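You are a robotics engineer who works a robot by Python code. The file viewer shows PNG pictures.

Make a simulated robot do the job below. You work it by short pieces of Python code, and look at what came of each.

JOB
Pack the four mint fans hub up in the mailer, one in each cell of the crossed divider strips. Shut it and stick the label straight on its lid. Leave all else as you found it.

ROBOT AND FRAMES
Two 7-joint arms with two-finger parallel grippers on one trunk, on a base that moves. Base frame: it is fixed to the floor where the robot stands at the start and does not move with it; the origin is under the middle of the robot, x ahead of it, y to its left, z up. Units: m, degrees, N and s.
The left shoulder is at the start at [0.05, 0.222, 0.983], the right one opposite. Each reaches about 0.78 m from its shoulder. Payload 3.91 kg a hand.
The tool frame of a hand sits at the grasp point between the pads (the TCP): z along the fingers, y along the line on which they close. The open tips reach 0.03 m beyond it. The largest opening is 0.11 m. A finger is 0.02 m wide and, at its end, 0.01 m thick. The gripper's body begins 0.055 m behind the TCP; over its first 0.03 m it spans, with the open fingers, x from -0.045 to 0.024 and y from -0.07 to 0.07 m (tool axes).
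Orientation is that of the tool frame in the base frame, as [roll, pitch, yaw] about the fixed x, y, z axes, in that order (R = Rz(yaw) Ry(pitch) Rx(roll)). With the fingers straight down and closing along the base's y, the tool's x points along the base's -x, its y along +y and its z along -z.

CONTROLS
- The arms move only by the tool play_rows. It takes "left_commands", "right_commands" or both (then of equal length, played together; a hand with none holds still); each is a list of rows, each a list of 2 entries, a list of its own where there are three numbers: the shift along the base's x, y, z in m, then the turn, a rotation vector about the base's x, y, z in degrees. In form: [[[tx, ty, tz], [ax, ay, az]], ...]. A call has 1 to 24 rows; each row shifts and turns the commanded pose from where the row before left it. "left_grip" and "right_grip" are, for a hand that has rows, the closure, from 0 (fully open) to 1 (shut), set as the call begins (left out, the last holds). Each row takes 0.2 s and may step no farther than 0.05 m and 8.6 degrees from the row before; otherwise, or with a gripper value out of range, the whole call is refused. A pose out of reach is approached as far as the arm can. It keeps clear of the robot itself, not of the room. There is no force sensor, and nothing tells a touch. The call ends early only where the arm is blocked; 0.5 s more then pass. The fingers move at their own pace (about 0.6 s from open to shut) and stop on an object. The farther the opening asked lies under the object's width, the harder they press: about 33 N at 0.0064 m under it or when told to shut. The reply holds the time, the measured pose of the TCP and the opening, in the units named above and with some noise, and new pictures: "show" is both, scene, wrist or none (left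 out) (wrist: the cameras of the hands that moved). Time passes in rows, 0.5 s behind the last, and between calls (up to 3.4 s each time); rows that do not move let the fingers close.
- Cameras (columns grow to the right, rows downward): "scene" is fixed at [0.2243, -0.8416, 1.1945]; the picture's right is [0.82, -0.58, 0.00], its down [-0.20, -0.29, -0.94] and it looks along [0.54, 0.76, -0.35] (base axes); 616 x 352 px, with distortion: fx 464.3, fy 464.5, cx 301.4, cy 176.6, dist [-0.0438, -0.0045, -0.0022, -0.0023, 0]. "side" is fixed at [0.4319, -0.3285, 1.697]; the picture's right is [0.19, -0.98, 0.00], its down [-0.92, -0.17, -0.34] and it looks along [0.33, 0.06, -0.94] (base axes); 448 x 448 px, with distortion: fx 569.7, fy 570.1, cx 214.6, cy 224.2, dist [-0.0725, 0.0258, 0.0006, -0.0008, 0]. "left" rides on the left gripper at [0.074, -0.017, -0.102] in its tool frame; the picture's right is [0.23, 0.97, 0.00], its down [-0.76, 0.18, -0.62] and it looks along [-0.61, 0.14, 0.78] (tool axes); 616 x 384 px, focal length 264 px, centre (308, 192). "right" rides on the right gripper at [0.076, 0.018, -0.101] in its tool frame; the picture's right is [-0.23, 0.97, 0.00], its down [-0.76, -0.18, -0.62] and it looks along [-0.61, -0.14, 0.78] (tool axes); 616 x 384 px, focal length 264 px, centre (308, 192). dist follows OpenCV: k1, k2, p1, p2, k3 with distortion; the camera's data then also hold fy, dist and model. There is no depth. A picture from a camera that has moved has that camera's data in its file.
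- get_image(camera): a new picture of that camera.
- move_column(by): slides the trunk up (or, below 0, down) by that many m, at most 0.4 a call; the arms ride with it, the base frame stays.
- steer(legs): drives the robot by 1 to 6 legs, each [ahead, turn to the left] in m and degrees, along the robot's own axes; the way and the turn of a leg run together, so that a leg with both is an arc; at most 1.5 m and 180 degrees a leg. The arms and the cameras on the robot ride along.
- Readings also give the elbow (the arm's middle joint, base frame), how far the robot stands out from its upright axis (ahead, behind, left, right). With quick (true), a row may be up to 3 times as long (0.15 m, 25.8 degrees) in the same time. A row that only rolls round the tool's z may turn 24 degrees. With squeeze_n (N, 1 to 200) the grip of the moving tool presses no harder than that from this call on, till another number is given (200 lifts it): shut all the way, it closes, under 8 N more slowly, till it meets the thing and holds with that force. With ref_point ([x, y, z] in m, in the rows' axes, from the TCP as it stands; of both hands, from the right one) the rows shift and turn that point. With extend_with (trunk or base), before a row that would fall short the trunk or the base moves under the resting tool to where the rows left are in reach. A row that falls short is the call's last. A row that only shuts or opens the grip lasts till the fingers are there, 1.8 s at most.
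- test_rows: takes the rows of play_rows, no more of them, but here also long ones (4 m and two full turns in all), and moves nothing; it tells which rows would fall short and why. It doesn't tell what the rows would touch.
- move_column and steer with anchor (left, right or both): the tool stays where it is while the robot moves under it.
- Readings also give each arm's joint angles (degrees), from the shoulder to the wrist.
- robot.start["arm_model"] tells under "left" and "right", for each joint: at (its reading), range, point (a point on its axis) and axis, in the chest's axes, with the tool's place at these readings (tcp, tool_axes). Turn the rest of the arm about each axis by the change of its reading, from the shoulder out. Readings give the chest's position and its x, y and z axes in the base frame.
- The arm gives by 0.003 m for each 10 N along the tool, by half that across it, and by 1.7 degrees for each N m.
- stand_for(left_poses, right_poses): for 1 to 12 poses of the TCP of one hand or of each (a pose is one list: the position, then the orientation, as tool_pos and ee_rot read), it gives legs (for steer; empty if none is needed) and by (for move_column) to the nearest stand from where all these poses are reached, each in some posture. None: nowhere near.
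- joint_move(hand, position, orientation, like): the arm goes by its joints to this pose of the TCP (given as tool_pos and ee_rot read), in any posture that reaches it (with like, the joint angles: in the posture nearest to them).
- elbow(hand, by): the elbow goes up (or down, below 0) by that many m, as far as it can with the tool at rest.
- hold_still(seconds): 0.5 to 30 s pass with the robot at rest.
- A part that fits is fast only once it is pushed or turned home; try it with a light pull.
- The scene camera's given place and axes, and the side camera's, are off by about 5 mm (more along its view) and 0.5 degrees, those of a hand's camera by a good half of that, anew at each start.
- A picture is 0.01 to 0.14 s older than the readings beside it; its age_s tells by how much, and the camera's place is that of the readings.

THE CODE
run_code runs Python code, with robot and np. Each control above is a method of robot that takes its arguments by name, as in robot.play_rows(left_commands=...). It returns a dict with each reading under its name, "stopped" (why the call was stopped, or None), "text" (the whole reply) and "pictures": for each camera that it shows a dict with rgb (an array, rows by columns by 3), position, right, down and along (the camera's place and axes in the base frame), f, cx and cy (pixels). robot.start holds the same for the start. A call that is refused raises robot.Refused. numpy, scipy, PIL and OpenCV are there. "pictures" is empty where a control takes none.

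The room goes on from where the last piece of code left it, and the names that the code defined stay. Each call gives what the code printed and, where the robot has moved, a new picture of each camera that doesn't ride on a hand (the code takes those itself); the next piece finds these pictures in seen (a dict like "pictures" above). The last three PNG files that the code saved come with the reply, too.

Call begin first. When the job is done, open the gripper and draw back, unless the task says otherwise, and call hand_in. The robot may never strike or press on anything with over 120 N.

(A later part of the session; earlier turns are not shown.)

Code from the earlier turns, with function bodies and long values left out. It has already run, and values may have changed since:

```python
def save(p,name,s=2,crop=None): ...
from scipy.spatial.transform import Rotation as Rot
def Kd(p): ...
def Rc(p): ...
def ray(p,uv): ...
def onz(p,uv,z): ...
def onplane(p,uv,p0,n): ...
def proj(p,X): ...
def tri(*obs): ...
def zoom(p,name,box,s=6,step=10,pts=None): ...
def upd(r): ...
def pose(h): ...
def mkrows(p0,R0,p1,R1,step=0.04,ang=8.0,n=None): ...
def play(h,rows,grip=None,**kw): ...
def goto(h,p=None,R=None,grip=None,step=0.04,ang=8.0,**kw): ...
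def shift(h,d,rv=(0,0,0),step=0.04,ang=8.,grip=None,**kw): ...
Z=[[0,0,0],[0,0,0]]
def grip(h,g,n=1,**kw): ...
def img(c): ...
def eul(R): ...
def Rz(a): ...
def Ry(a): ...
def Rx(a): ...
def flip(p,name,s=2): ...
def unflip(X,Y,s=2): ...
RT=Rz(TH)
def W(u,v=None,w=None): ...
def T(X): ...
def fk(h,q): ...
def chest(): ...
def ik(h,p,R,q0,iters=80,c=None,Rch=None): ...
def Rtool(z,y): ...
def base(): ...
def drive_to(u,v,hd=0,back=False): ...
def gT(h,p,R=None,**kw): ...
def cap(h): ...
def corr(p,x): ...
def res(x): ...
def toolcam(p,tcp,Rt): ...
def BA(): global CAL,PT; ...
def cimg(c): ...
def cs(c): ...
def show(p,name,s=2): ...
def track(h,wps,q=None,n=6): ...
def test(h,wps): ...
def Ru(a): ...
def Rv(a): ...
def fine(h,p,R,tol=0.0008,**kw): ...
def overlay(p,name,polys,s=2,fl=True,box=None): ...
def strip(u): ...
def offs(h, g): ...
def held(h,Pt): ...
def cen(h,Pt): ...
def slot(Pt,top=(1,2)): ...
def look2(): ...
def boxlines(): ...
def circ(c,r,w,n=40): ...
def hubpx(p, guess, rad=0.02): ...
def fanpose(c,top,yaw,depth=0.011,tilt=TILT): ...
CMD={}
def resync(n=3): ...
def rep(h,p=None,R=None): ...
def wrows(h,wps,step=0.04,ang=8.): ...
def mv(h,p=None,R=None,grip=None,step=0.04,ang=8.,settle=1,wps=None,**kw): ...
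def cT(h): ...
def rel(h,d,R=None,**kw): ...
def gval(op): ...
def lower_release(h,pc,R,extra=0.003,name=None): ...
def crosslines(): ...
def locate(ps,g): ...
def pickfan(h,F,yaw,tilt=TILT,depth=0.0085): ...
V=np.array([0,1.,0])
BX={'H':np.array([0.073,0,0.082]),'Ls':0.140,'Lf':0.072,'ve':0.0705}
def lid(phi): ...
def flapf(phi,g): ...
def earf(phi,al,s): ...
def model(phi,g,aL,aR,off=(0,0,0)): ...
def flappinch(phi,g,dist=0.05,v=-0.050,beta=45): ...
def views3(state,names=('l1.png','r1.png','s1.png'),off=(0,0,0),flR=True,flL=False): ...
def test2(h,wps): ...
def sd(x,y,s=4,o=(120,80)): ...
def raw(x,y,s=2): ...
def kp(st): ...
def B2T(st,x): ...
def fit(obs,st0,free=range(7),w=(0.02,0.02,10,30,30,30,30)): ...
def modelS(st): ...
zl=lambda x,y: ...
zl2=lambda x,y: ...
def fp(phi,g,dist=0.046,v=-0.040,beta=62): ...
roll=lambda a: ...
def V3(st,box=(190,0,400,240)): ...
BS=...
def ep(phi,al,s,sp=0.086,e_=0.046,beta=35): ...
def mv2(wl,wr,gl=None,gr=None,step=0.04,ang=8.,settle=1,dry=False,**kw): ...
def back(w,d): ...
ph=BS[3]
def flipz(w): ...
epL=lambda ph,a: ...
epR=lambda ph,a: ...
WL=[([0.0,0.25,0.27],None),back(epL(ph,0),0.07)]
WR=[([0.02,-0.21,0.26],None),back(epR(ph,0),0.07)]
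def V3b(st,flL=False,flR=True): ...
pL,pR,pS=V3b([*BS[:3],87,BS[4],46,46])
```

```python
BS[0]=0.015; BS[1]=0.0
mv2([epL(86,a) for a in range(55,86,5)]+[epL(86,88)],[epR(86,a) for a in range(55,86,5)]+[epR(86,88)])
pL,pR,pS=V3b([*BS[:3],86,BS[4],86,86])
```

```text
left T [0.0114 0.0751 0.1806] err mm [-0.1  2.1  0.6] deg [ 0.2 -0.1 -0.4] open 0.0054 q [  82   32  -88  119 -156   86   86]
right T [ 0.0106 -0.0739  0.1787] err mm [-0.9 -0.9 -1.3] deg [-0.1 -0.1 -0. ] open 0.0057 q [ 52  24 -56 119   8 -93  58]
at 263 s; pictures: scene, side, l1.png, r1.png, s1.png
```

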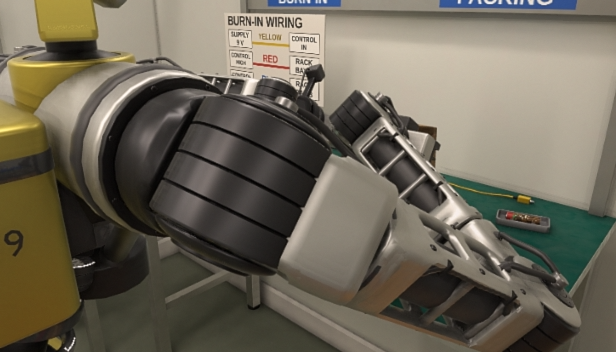

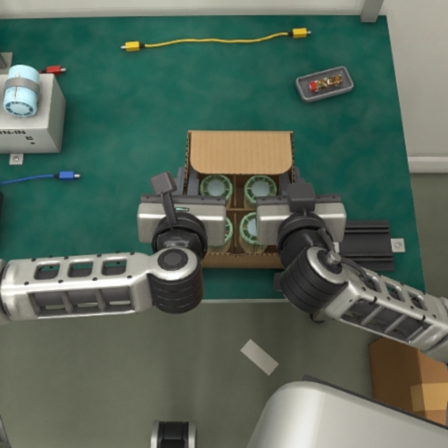

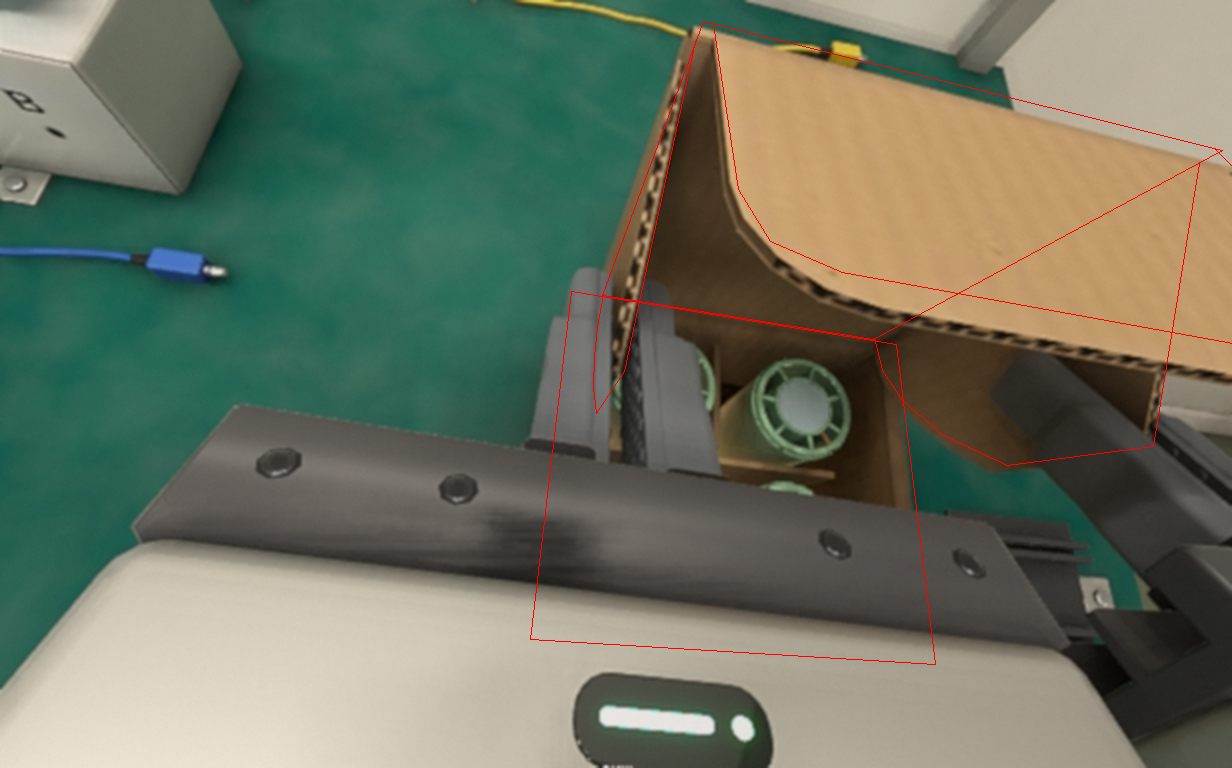

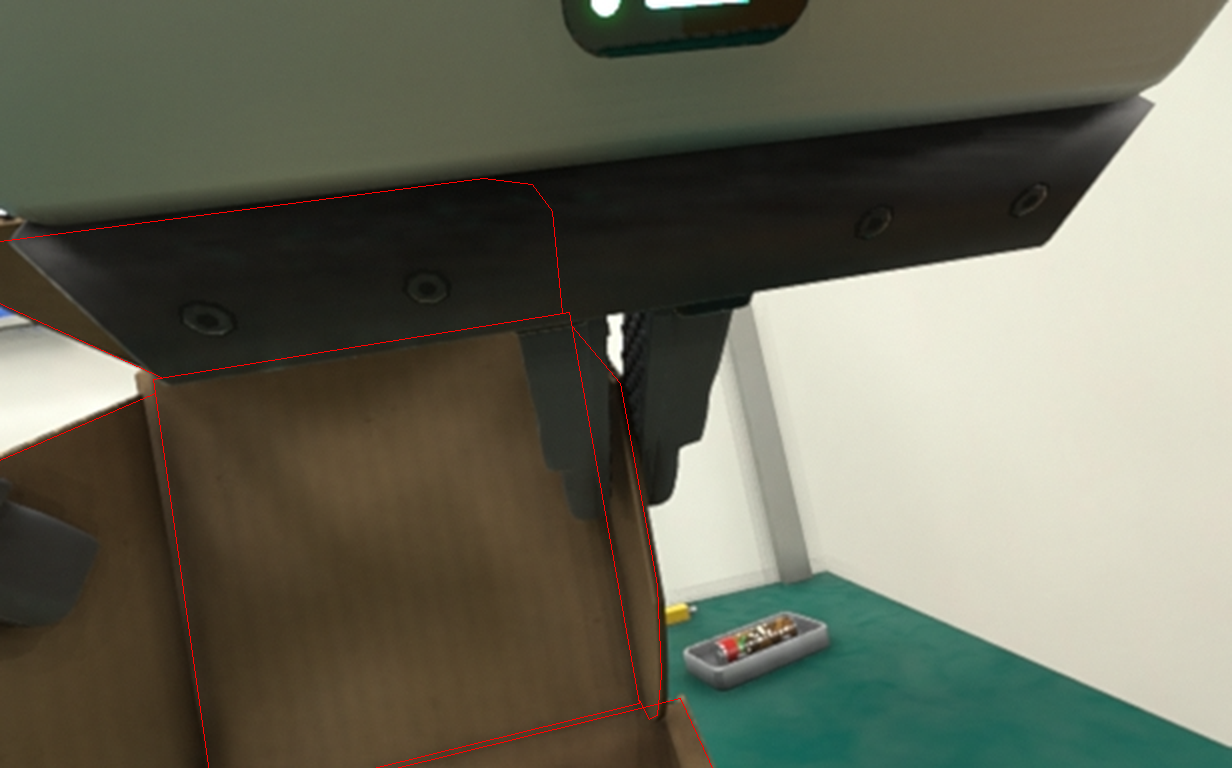

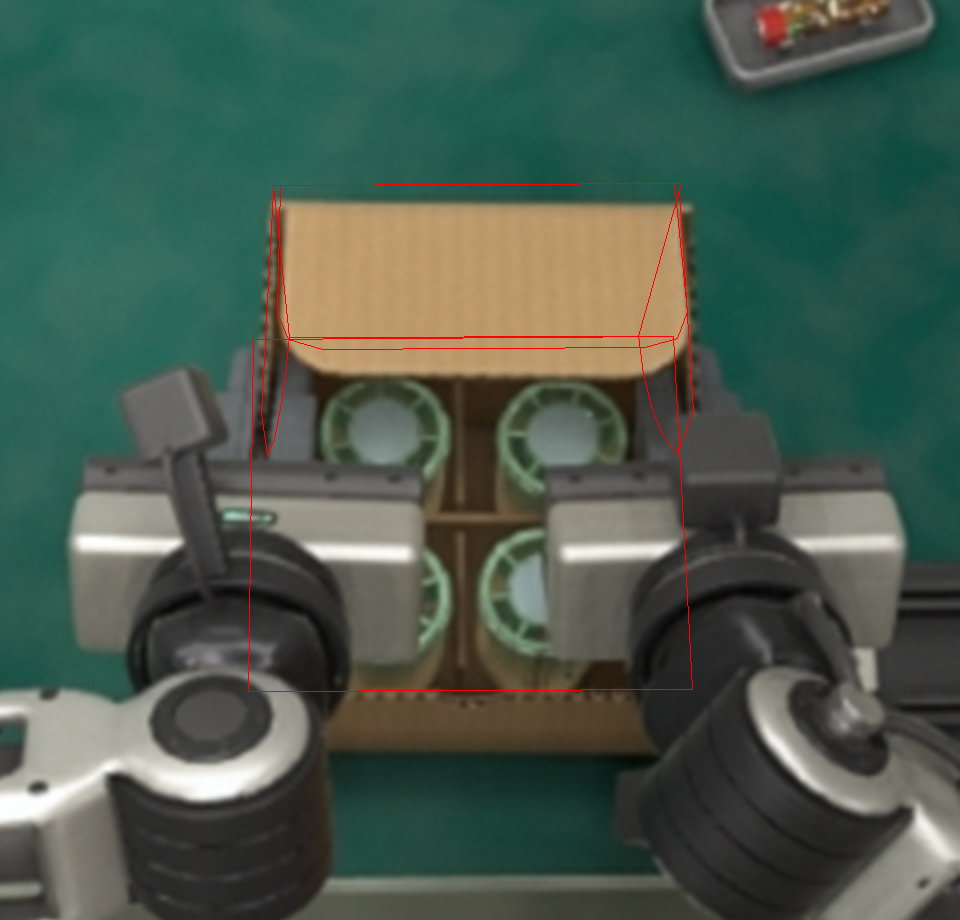

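```python
BS[0]=0.0137; BS[1]=-0.0012
def epL(ph,a,b=35): return ep(ph,a,1,beta=b)
def epR(ph,a,b=35): return flipz(ep(ph,a,-1,beta=b))
def dv(w,d): return w[0]+np.array([0,d,0]),w[1]
path=[(85,93,35)]+[(85-30*t,93,35+8*t) for t in np.linspace(0,1,7)[1:]]
WL=[dv(epL(*x),-0.001) for x in path]; WR=[dv(epR(*x),0.001) for x in path]
mv2(WL,WR,dry=True); track('left',WL[::3]); track('right',WR[::3])
mv2(WL[:4],WR[:4],ang=3,step=0.006)
pL,pR,pS=V3b([*BS[:3],70,BS[4],91,91])
```

```text
every row is in reach
left [0.0085 0.0646 0.1787] [  81.   28.  -88.  117. -158.   93.   90.] err 0.0001 elbow [-0.18  0.34  0.27]
left [-0.0132  0.0647  0.1569] [ 102.   20. -121.  122. -161.   92.  123.] err 0.0 elbow [-0.17  0.31  0.36]
left [-0.0289  0.0647  0.1303] [ 109.    2. -142.  121. -163.   99.  149.] err 0.0 elbow [-0.16  0.22  0.39]
right [ 0.0085 -0.067   0.1787] [ 53.  21. -58. 117.   3. -98.  62.] err 0.0001 elbow [-0.22 -0.31  0.15]
right [-0.0132 -0.0671  0.1569] [ 47.  24. -66. 122. -14. -92.  69.] err 0.0 elbow [-0.25 -0.33  0.12]
right [-0.0289 -0.0671  0.1303] [ 41.  27. -74. 121. -33. -86.  78.] err 0.0 elbow [-0.27 -0.34  0.11]
left T [-0.0131  0.0662  0.1568] err mm [ 0.2  1.5 -0.1] deg [ 0.  -0.4 -0. ] open 0.0054 q [  99   22 -118  122 -164   93  119]
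right T [-0.0133 -0.0659  0.1562] err mm [-0.1  1.2 -0.7] deg [-0.1 -0.2 -0.4] open 0.0054 q [ 47  24 -66 122 -14 -93  69]
at 265 s; pictures: scene, side, l1.png, r1.png, s1.png
```

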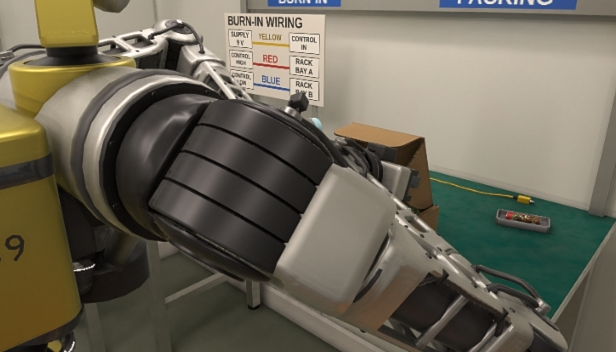

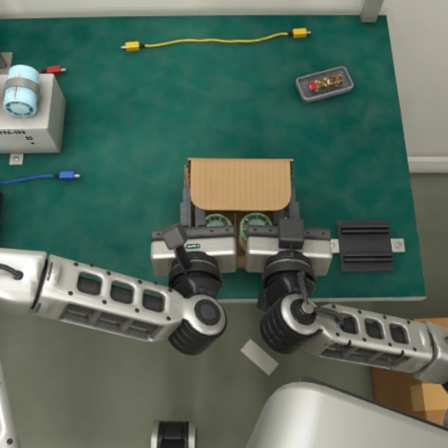

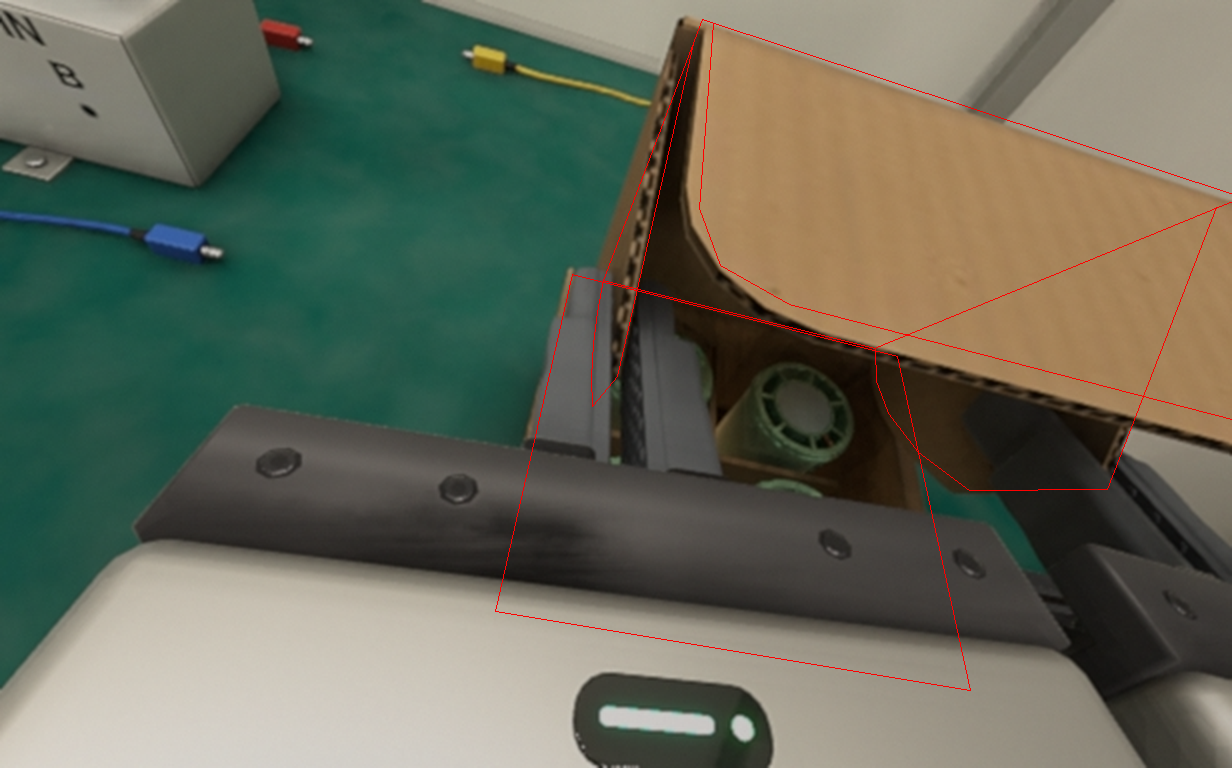

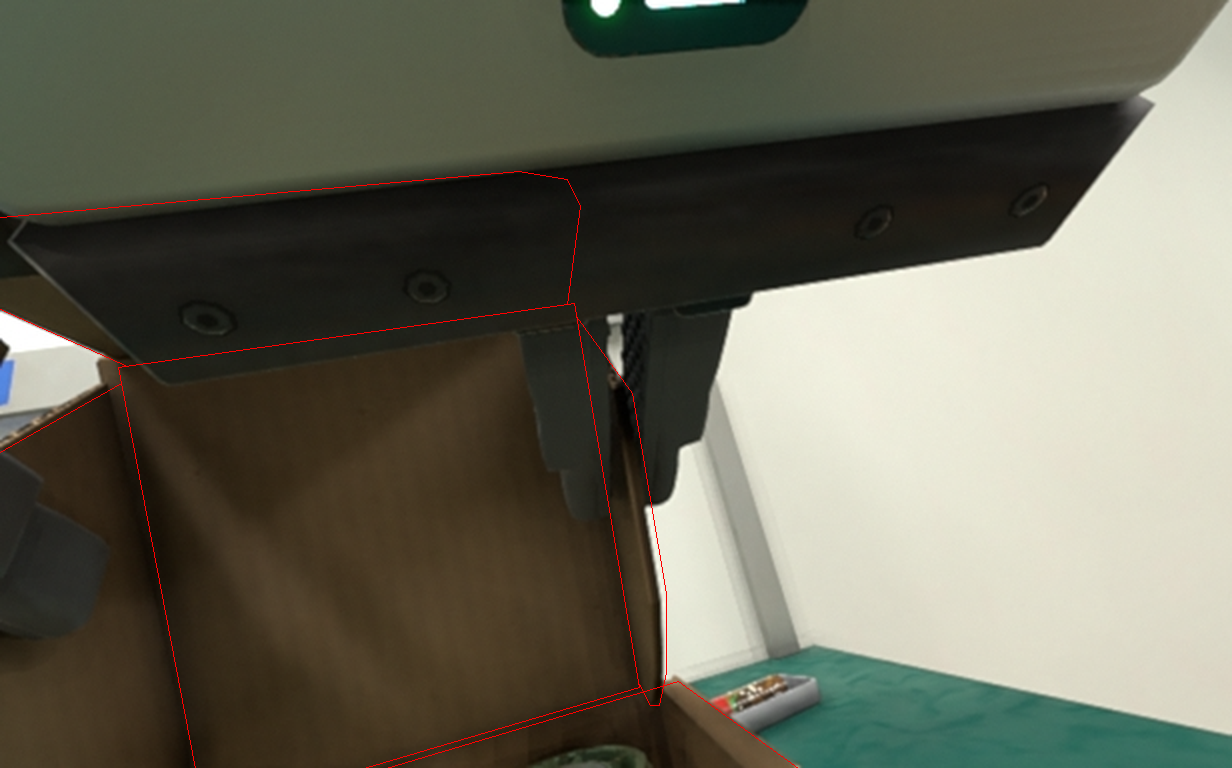

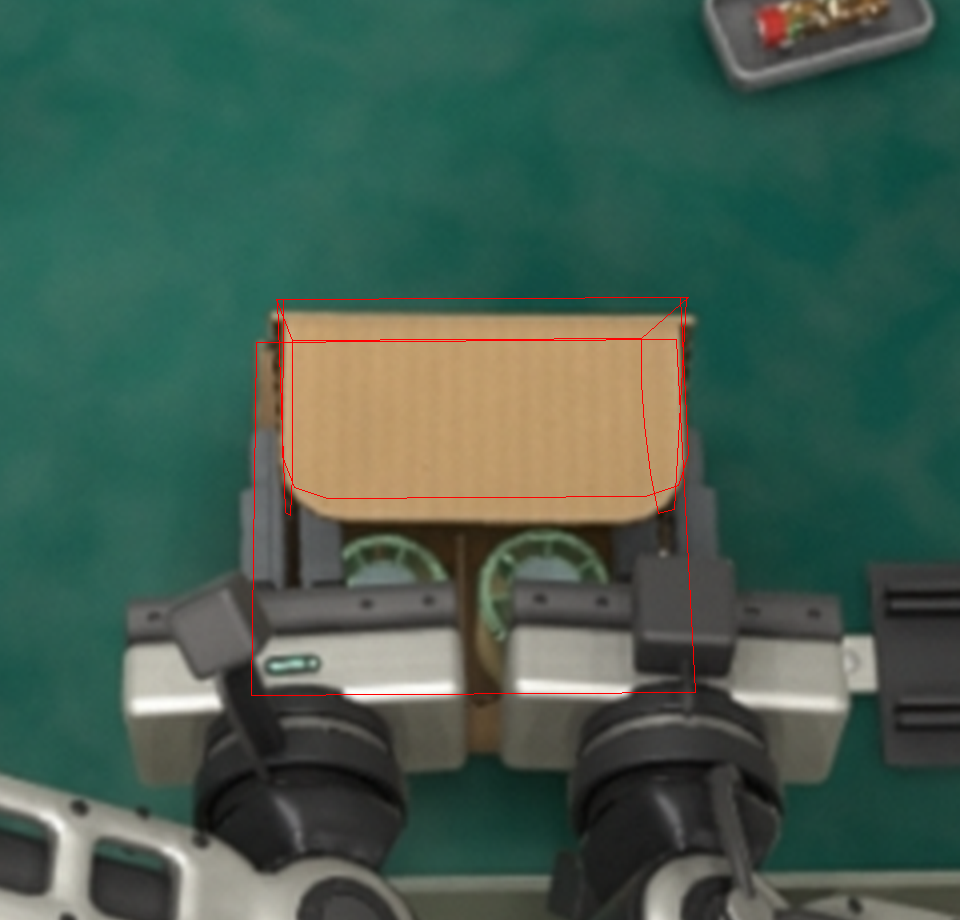

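```python
mv2(WL[4:],WR[4:],ang=3,step=0.006)
pR0=cimg('right'); overlay(pR0,'r0.png',modelS([*BS[:3],54,BS[4],91,91]))
mv2([(None,None)],[(None,None)],gl=gval(0.016),gr=gval(0.016),settle=2)
pL,pR,pS=V3b([*BS[:3],60,BS[4],88,88])
```

```text
left T [-0.0293  0.0658  0.1302] err mm [-0.4  1.  -0.1] deg [ 0.2 -0.1 -0.1] open 0.0054 q [ 108    3 -142  121 -164  100  148]
right T [-0.0297 -0.0683  0.1289] err mm [-0.7 -1.1 -1.4] deg [-0.1  0.2 -0.3] open 0.0053 q [ 41  27 -74 121 -33 -87  79]
left T [-0.0299  0.0665  0.1312] err mm [-1.   1.8  0.9] deg [ 0.2 -0.1 -0.1] open 0.0164 q [ 108    3 -141  121 -164  100  148]
right T [-0.0296 -0.0683  0.1292] err mm [-0.6 -1.1 -1.1] deg [-0.1  0.2  0.1] open 0.0166 q [ 41  28 -74 121 -33 -86  79]
at 268 s; pictures: scene, side, l1.png, r1.png, s1.png
```

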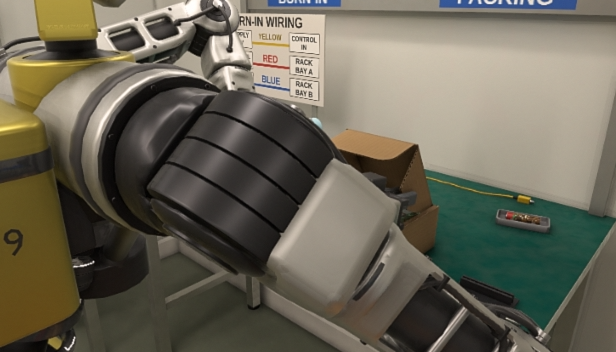

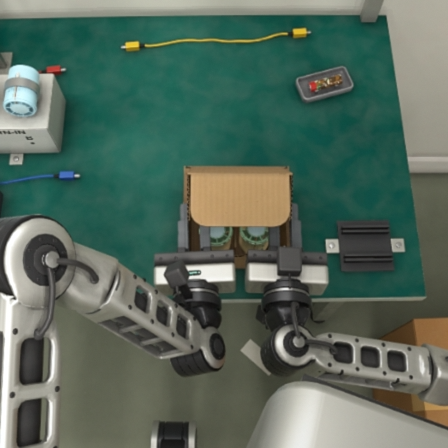

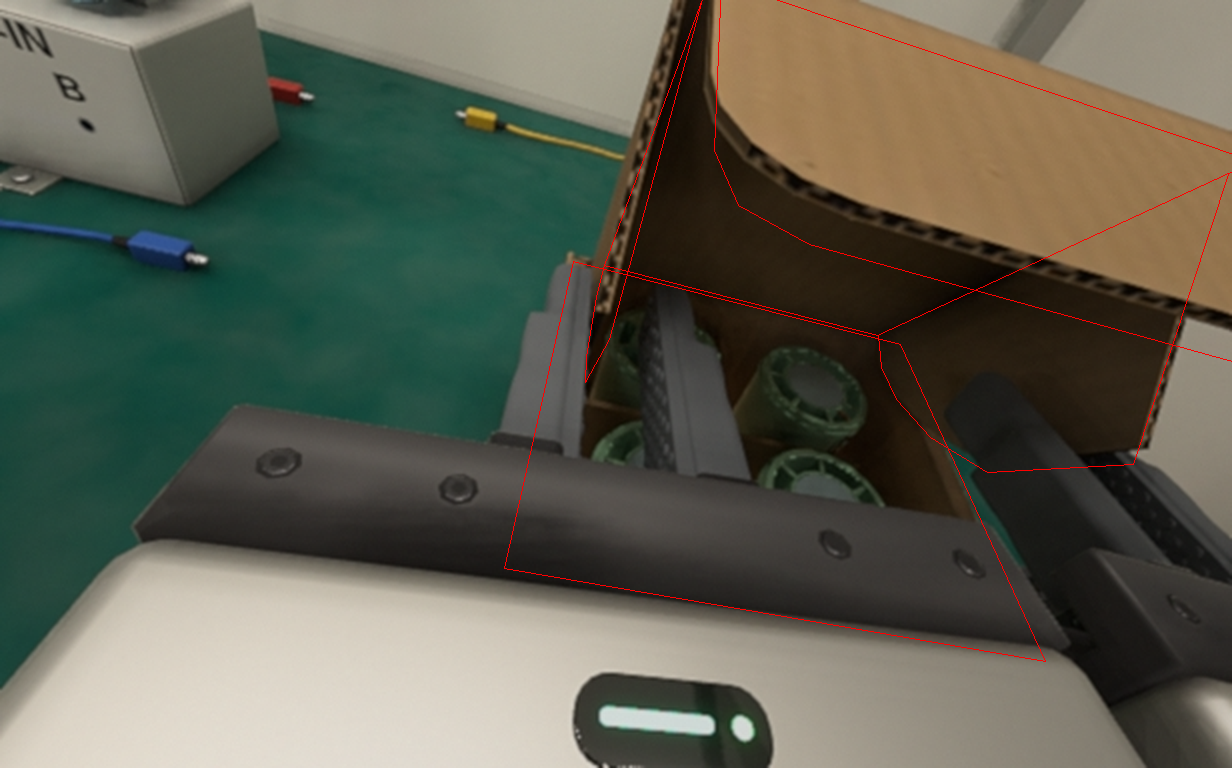

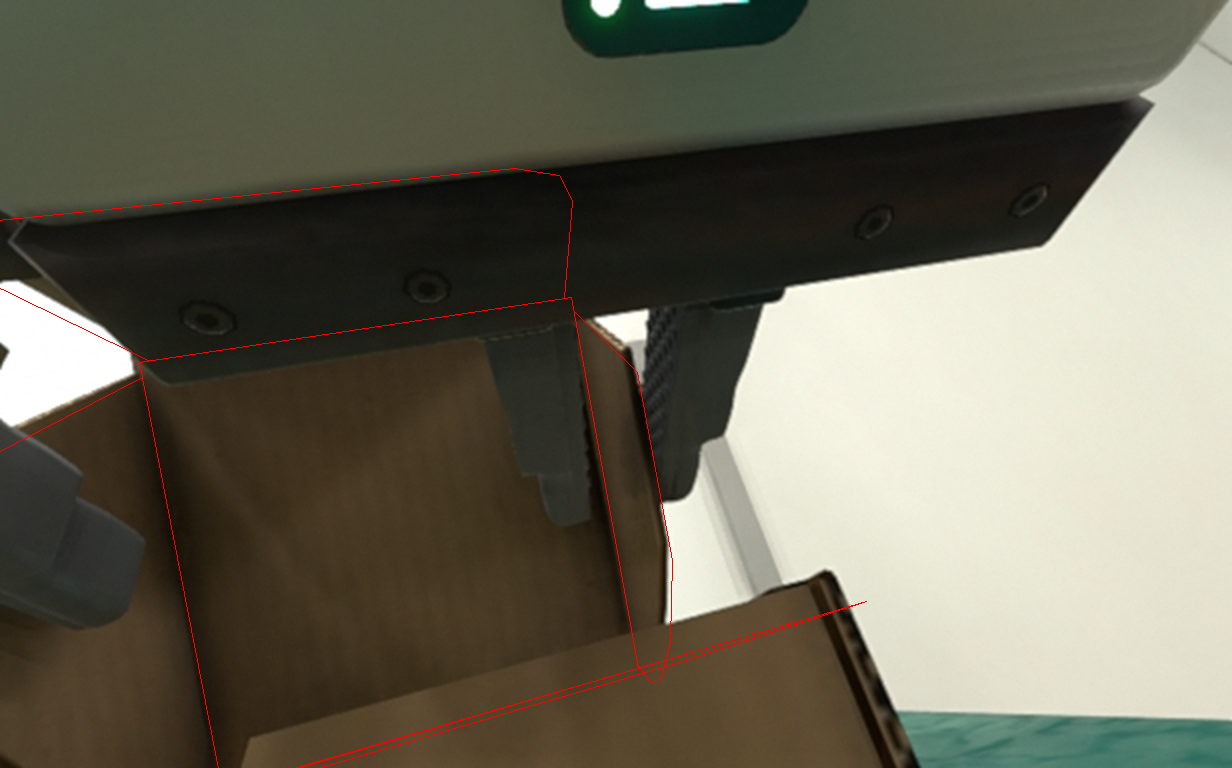

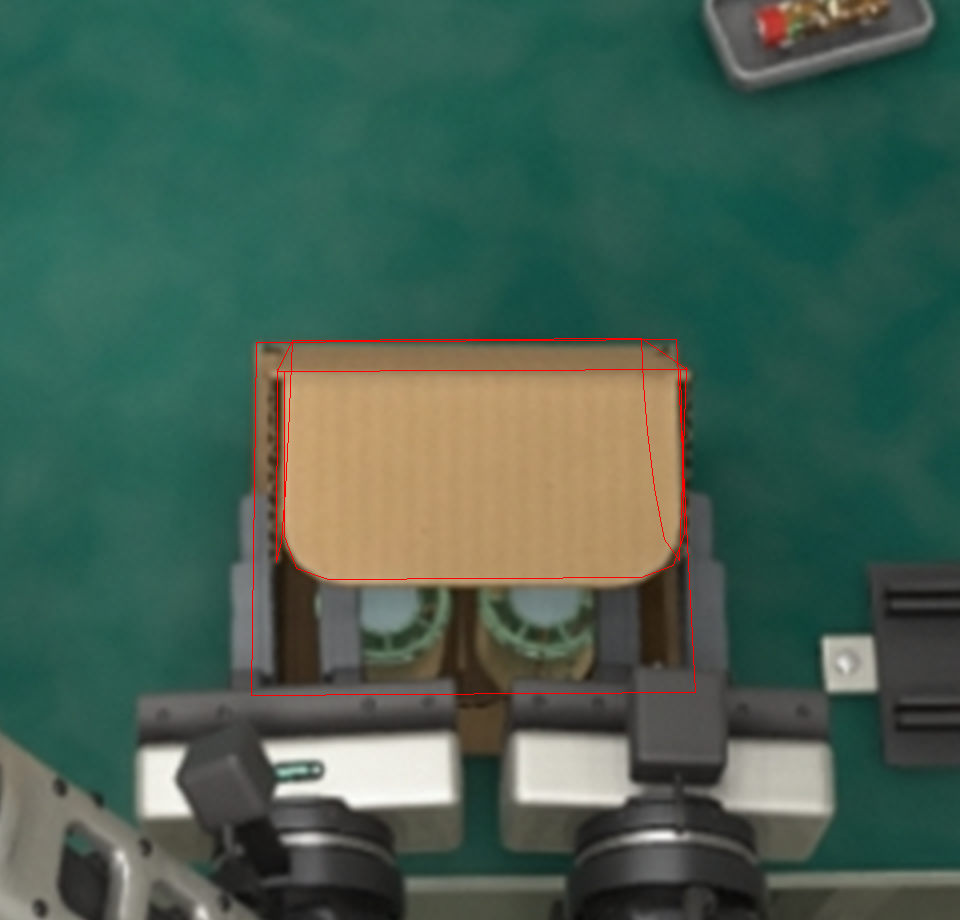

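```python
a,b=cT('left'),cT('right')
mv2([(a+[0,0.002,0],None),(a+[-0.05,0.002,0.003],None)],[(b+[0,-0.002,0],None),(b+[-0.05,-0.002,0.003],None)],gl=gval(0.022),gr=gval(0.022),step=0.012)
RLo=Rz(-35)*Rv(20)*CMD['left'][1]; RRo=Rz(35)*Rv(20)*CMD['right'][1]
mv2([(a+[-0.05,0.06,0.02],None),(a+[-0.04,0.12,0.08],RLo)],[(b+[-0.05,-0.06,0.02],None),(b+[-0.04,-0.12,0.08],RRo)])
pL,pR,pS=V3b([*BS[:3],61,BS[4],86,86])
```

```text
left T [-0.0795  0.0676  0.1336] err mm [-0.6  0.9  0.3] deg [ 0.2 -0.1 -0.2] open 0.0225 q [ 106    1 -140  129 -162  110  150]
right T [-0.0786 -0.0689  0.1316] err mm [ 0.3  0.2 -1.7] deg [ 0.1 -0.  -0.1] open 0.0228 q [ 38  28 -78 130 -38 -94  77]
time: 270.8
left_tool_pos: [0.6478, -0.2078, 0.9277]
left_ee_rot: [169.2, -81.8, 24.3]
left_opening: 0.0225
left_joint angles: [112.9, 5.6, -146.4, 136.3, -164.2, 108.2, 154.7]
left_elbow: [0.5397, -0.0978, 1.1861]
left hand out of reach, approached as far as the arm can: row 2 (row 2: joint 3, 5 at its end (1 is at the shoulder); short by 0.012 m and 0.0 degrees)
right_tool_pos: [0.6947, -0.4445, 0.9266]
right_ee_rot: [167.0, 81.7, 175.6]
right_opening: 0.0228
right_joint angles: [37.3, 41.5, -73.4, 137.7, -33.0, -89.0, 79.1]
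right_elbow: [0.5214, -0.7584, 0.9027]
left joints allow a turn about the tool's z of: [320.0, -10.0]
right joints allow a turn about the tool's z of: [140.0, -320.0]
trunk travel left (down, up): [-0.33, 0.152]
robot x, y, heading: [0.2527, -0.3944, 10.4]
stands out: [0.454, 0.293, 0.309, 0.471]
chest position: [0.2561, -0.3951, 1.088]
chest axes: [[0.9838, 0.1791, 0.0], [-0.1791, 0.9838, -0.0001], [0.0, 0.0001, 1.0]]
Traceback (most recent call last):
  File "code61", line 5, in <module>
    mv2([(a+[-0.05,0.06,0.02],None),(a+[-0.04,0.12,0.08],RLo)],[(b+[-0.05,-0.06,0.02],None),(b+[-0.04,-0.12,0.08],RRo)])
    ~~~^^^^^^^^^^^^^^^^^^^^^^^^^^^^^^^^^^^^^^^^^^^^^^^^^^^^^^^^^^^^^^^^^^^^^^^^^^^^^^^^^^^^^^^^^^^^^^^^^^^^^^^^^^^^^^^^^
  File "code55", line 22, in mv2
    print(r['text']); resync(1); raise RuntimeError('stopped')
                                 ^^^^^^^^^^^^^^^^^^^^^^^^^^^^^
RuntimeError: stopped
at 271 s; pictures: scene, side
```

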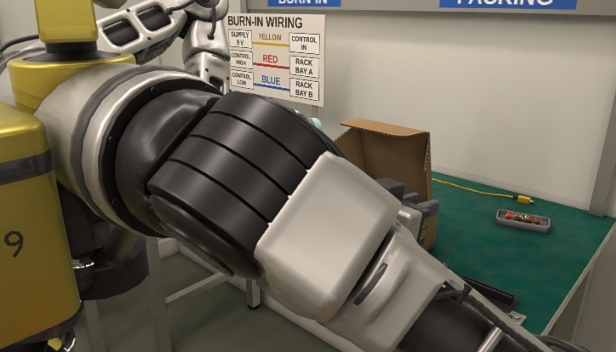

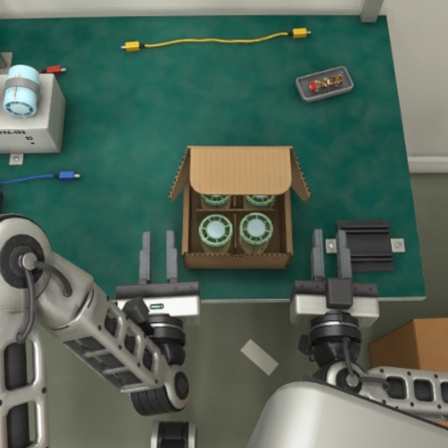

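```python
print(cT('left'),cT('right'))
RLs=Rtool([0.45,-0.8,-0.35],[0,0,1])  # placeholder
def Rzx(z,x):
    z=np.array(z,float);z/=np.linalg.norm(z);x=np.array(x,float);x=x-z*(x@z);x/=np.linalg.norm(x); return Rtool(z,np.cross(z,x))
wl=[([-0.08,0.125,0.17],Rzx([0.85,-0.1,-0.5],[0,0,1])),([-0.05,0.17,0.19],Rzx([0.6,-0.5,-0.6],[0,0,1])),([-0.02,0.17,0.16],Rzx([0.55,-0.8,-0.3],[0,0,1]))]
wr=[([-0.08,-0.15,0.17],Rzx([0.85,0.1,-0.5],[0,0,-1])),([-0.05,-0.18,0.19],Rzx([0.6,0.5,-0.6],[0,0,-1])),([-0.03,-0.18,0.19],Rzx([0.4,0.7,-0.6],[0,0,-1]))]
track('left',wl); track('right',wr); mv2(wl,wr,dry=True)
```

```text
[-0.0801  0.1138  0.1495] [-0.0784 -0.1271  0.1486]
left [-0.08   0.125  0.17 ] [ 134.   22. -146.  143. -156.   68.  138.] err 0.0013 elbow [-0.23  0.32  0.49]
left [-0.05  0.17  0.19] [ 138.   61. -146.  130. -121.   21.   49.] err 0.0001 elbow [-0.33  0.48  0.41]
left [-0.02  0.17  0.16] [ 113.   66. -137.  114. -135.  -13.   39.] err 0.0 elbow [-0.31  0.49  0.35]
right [-0.08 -0.15  0.17] [ 38.  45. -47. 143.  13. -89.  58.] err 0.006 elbow [-0.31 -0.42  0.14]
right [-0.05 -0.18  0.19] [ 43.  65. -37. 128.  68. -57.  15.] err 0.0012 elbow [-0.35 -0.48  0.22]
right [-0.03 -0.18  0.19] [ 47.  60. -37. 112.  95. -59. -23.] err 0.0 elbow [-0.33 -0.47  0.21]
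every row is in reach
at 271 s; pictures: scene, side
```

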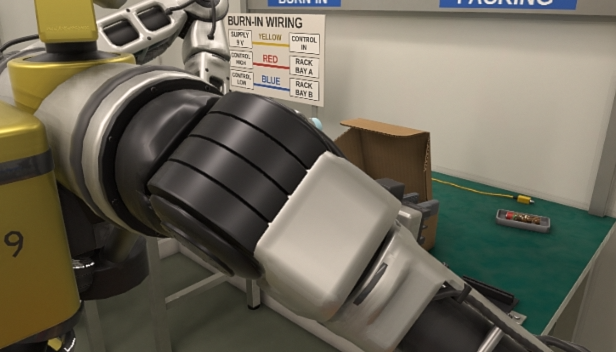

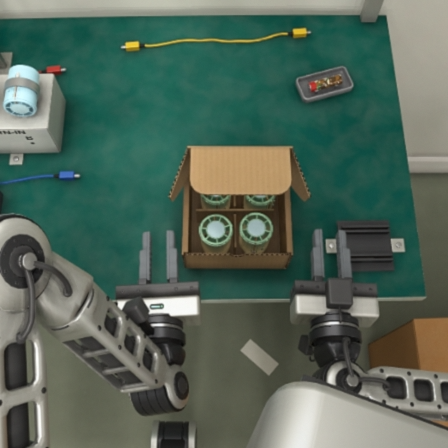

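```python
wl=[([-0.075,0.125,0.17],Rzx([0.8,-0.1,-0.6],[0,0,1])),([-0.04,0.17,0.19],Rzx([0.4,-0.45,-0.8],[0.6,-0.7,0.6])),([0.04,0.16,0.15],Rzx([0.2,-0.9,-0.35],[0,0,1]))]
wr=[([-0.07,-0.15,0.17],Rzx([0.85,0.1,-0.5],[0,0,-1])),([-0.04,-0.18,0.19],Rzx([0.5,0.5,-0.7],[0,0,-1])),([0.03,-0.16,0.16],Rzx([0.2,0.5,-0.85],[0,0,-1]))]
track('left',wl,n=12); track('right',wr); mv2(wl,wr,dry=True,step=1,ang=100)
mv2(wl,wr,gl=gval(0.07),gr=gval(0.07))
pL,pR,pS=V3b([*BS[:3],75,BS[4],72,72])
```

```text
left [-0.075  0.125  0.17 ] [ 138.   23. -146.  140. -147.   58.  133.] err 0.0012 elbow [-0.25  0.33  0.5 ]
left [-0.04  0.17  0.19] [ 137.   52. -141.  118.  -73.   32.    3.] err 0.0002 elbow [-0.3   0.45  0.44]
left [0.04 0.16 0.15] [ 82.  53. -95.  81. -20.  47. -88.] err 0.0 elbow [-0.25  0.45  0.28]
right [-0.07 -0.15  0.17] [ 49.  50. -59. 142.  16. -86.  67.] err 0.0 elbow [-0.3  -0.44  0.18]
right [-0.04 -0.18  0.19] [ 62.  65. -54. 121.  80. -60.   7.] err 0.0001 elbow [-0.32 -0.48  0.25]
right [ 0.03 -0.16  0.16] [ 71.  44. -60.  89.  91. -77. -29.] err 0.0 elbow [-0.24 -0.41  0.25]
every row is in reach
left T [0.0395 0.1622 0.1494] err mm [-0.5  2.2 -0.6] deg [ 0.1  0.1 -0. ] open 0.0702 q [ 80  53 -93  81 -22  48 -87]
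right T [ 0.0295 -0.1614  0.1611] err mm [-0.5 -1.4  1.1] deg [-0.  -0.2  0.4] open 0.0708 q [ 71  44 -59  89  91 -78 -29]
at 275 s; pictures: scene, side, l1.png, r1.png, s1.png
```

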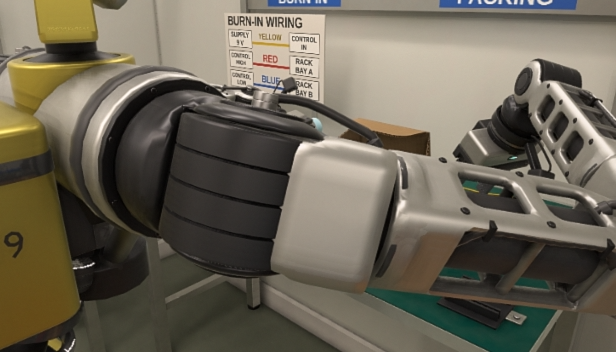

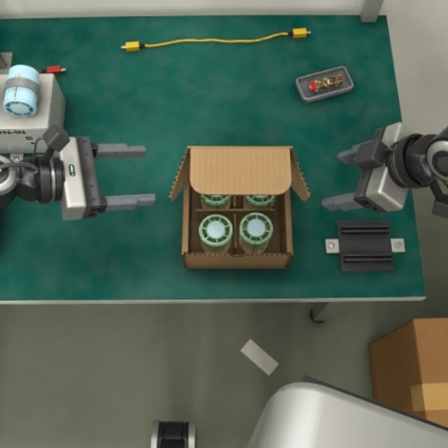

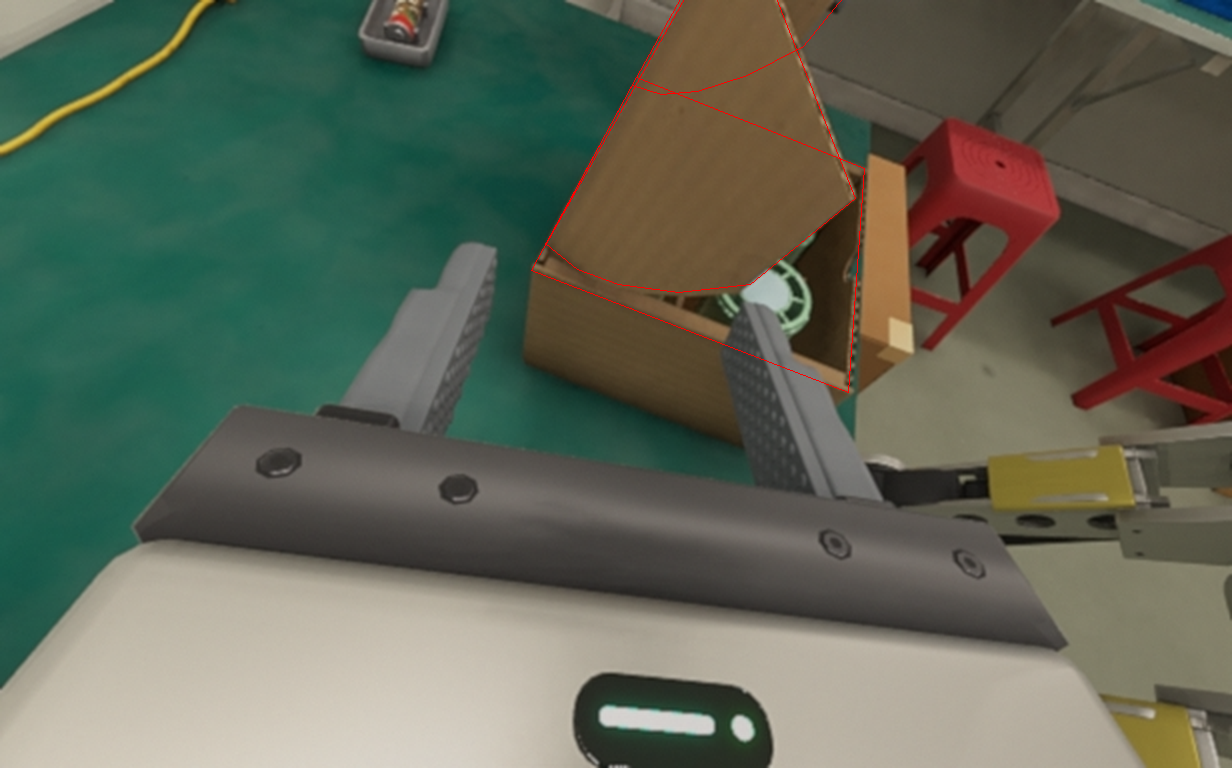

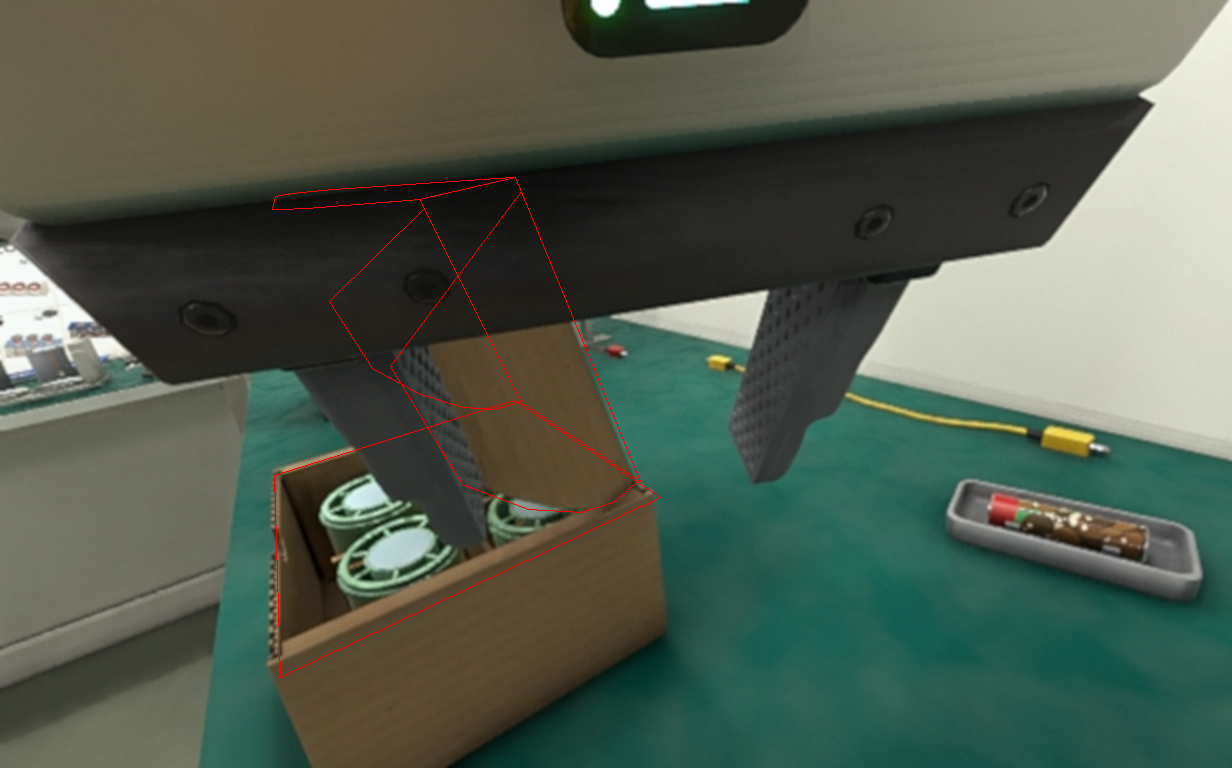

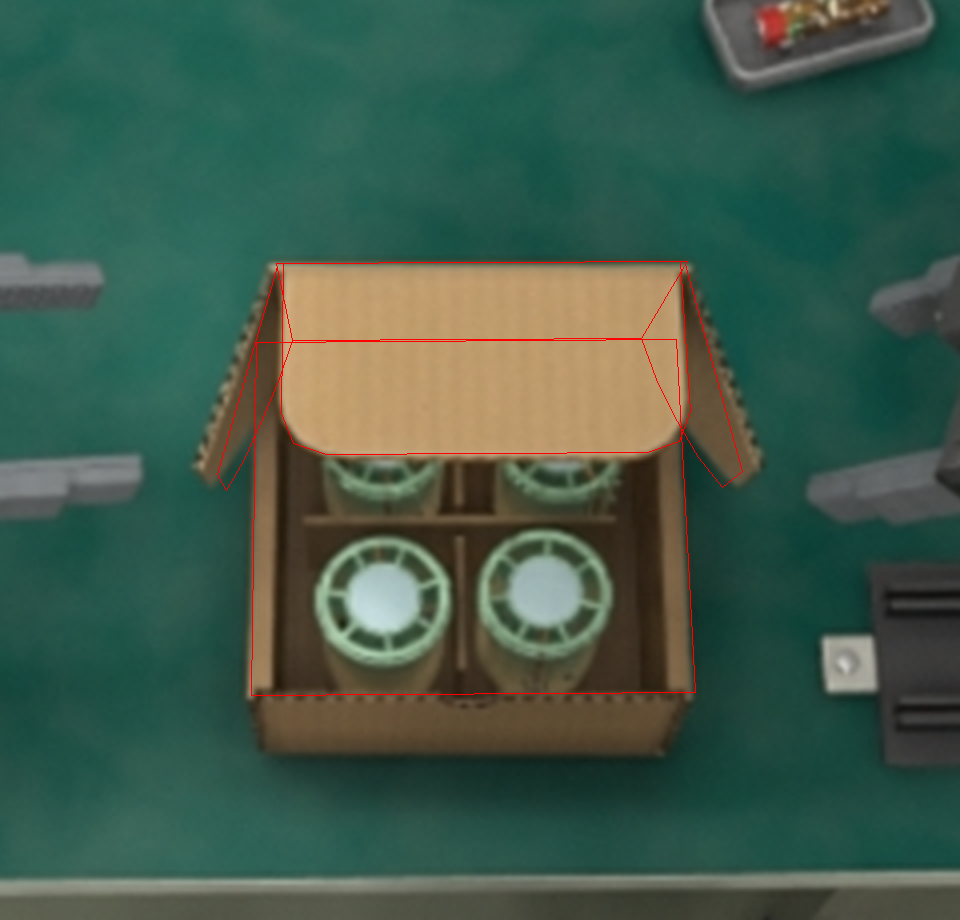

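```python
BS=fit([(pS,{'FLt':sd(249,696),'FRt':sd(694,696),'FLb':sd(260,754),'FRb':sd(671,754),'earL':sd(198,466),'earR':sd(761,463),'flapC':sd(483,459),'lidL':sd(268,266),'lidR':sd(693,266)}),
 (pL,{'FLt':raw(849,392),'BLt':raw(532,266),'earL':raw(855,197),'earL2':raw(750,285)}),(pR,{'FRt':unflip(269,664),'BRt':unflip(656,497),'FLt':unflip(274,471),'BRb':unflip(665,633)})],[*BS[:3],75,73,66,66])
def corners(op,side):  # finger tip box corners in tool frame; side=+1/-1 along y
    return np.array([[x,side*(op/2+t),0.03] for x in(-0.01,0.01) for t in(0,0.01)])
def vblock(phi,theta=30,beta=30,op=0.06,s=0.098,vear=0.0712,gap=0.0,vA=None):
    d,m=lid(phi); th=np.radians(theta); b=np.radians(beta)
    z0=-V*np.cos(th)+m*np.sin(th); y=V*np.sin(th)+m*np.cos(th); z=z0*np.cos(b)-d*np.sin(b)
    x=np.cross(y,z); sg=1
    if x@d<0: y=-y; x=-x; sg=-1
    Rm=np.array([x,y,z]).T
    A=corners(op,-sg)@Rm.T; B=corners(op,sg)@Rm.T
    pm=-0.0015-gap-(A@m).max()
    pv=vear-(B@V).min() if vA is None else vA-(A@V)[np.argmax(A@m)]
    ps=s-(B@d).mean()
    return B2T(BS,BX['H']+m*pm+V*pv+d*ps),Rz(BS[2])*RT*Rot.from_matrix(Rm)
RP=Rzx([0.1,0.8,-0.6],[0,0,-1])
def rpush(phi,vear=0.0712,s=0.092,e=0.052):
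    d,m=lid(phi); Rm=RT.inv().as_matrix()@RP.as_matrix()
    Cn=np.vstack([corners(0,1),corners(0,-1)])@Rm.T; k=np.argmax(Cn@V)
    c=Cn[np.argsort(-Cn@V)[:4]].mean(0); c[1]=Cn[k,1]
    return B2T(BS,BX['H']+d*s+m*e-V*vear-c),RP
wl=[vblock(75,vear=0.125,gap=0.006),vblock(75,gap=0.002),vblock(60),vblock(45),vblock(45,70,10,vA=0.042),vblock(25,70,10,vA=0.042),vblock(0,70,10,vA=0.042)]
track('left',wl); 
wr=[rpush(75,0.12),rpush(75),rpush(60),rpush(45)]; track('right',wr)
print(RT.inv().apply(wl[0][1].as_matrix().T))
```

```text
state [ 0.0126  0.0002 -0.7084 75.7254 79.129  71.0885 64.8282] max res 4.8
left [0.0561 0.1365 0.1904] [  91.   26.  -94.   41.  -34.   94. -112.] err 0.0 elbow [-0.17  0.33  0.31]
left [0.0516 0.0828 0.1893] [  91.   23.  -94.   45.  -33.   88. -107.] err 0.0001 elbow [-0.16  0.32  0.31]
left [0.0233 0.0831 0.1754] [  91.   36.  -94.   72.  -41.   68. -109.] err 0.0 elbow [-0.19  0.38  0.31]
left [0.0014 0.0834 0.1555] [  90.   45.  -96.   90.  -50.   51. -112.] err 0.0 elbow [-0.22  0.42  0.31]
left [0.0292 0.0809 0.1696] [  92.    1. -100.   18.  -48.  114. -147.] err 0.0001 elbow [-0.15  0.21  0.32]
left [0.0028 0.0812 0.1443] [  97.   25. -101.   70.  -57.   81. -133.] err 0.0001 elbow [-0.17  0.33  0.34]
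left [-0.0156  0.0815  0.1026] [ 100.   36. -109.  100.  -83.   54. -117.] err 0.0 elbow [-0.2   0.38  0.35]
right [ 0.007  -0.1508  0.1673] [ 59.  47. -49.  88. 110. -72. -54.] err 0.0 elbow [-0.26 -0.43  0.21]
right [ 0.0076 -0.102   0.1673] [ 61.  42. -52.  90. 106. -68. -48.] err 0.0001 elbow [-0.24 -0.41  0.21]
right [-0.0094 -0.1018  0.1456] [ 57.  44. -53.  94. 105. -65. -48.] err 0.0 elbow [-0.26 -0.42  0.2 ]
right [-0.0202 -0.1016  0.1202] [ 53.  45. -53.  96. 104. -62. -49.] err 0.0 elbow [-0.27 -0.42  0.19]
[[-0.4709 -0.4272  0.7718]
 [-0.8303  0.5103 -0.2241]
 [-0.2981 -0.7464 -0.595 ]]
at 275 s; pictures: none, as the robot has not moved
```

```python
BS[:3]=[0.013,-0.0005,-0.6]
mv2([vblock(75,vear=0.135,gap=0.008)],[rpush(75,0.135)],gl=gval(0.06),gr=1.0)
mv2([vblock(75,vear=0.09,gap=0.003)],[rpush(75,0.09)],step=0.012)
eL=T(pose('left')[0])-cT('left'); eR=T(pose('right')[0])-cT('right')
def off(w,e): return w[0]-e,w[1]
mv2([off(vblock(75,gap=0.001),eL*0.7)],[off(rpush(75),eR*0.7)],step=0.005)
pL,pR,pS=V3b([*BS[:3],75,75,91,91])
```

```text
left T [0.0587 0.1467 0.1902] err mm [ 0.3  0.8 -0.7] deg [0. 0. 0.] open 0.0604 q [  90   26  -92   38  -35   96 -112]
right T [ 0.0051 -0.1664  0.1666] err mm [-2.4  0.1 -0.7] deg [-0.1 -0.4 -0.2] open 0.0 q [ 59  48 -48  87 111 -73 -56]
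left T [0.0526 0.1007 0.1881] err mm [-0.5 -0.2 -1.5] deg [ 0.2 -0.1  0.2] open 0.0604 q [  90   24  -92   45  -36   90 -108]
right T [ 0.0057 -0.1217  0.1673] err mm [-2.2 -0.2  0. ] deg [-0.2 -0.3 -0.1] open 0.0 q [ 60  44 -51  90 108 -69 -50]
left T [0.0517 0.0844 0.1889] err mm [ 0.5  2.1 -1.2] deg [ 0.2 -0.1  0.2] open 0.0603 q [  89   23  -92   45  -36   87 -107]
right T [ 0.0082 -0.1026  0.1683] err mm [-1.5 -0.   1. ] deg [-0.2 -0.3 -0.1] open 0.0 q [ 60  42 -52  89 106 -68 -49]
at 279 s; pictures: scene, side, l1.png, r1.png, s1.png
```

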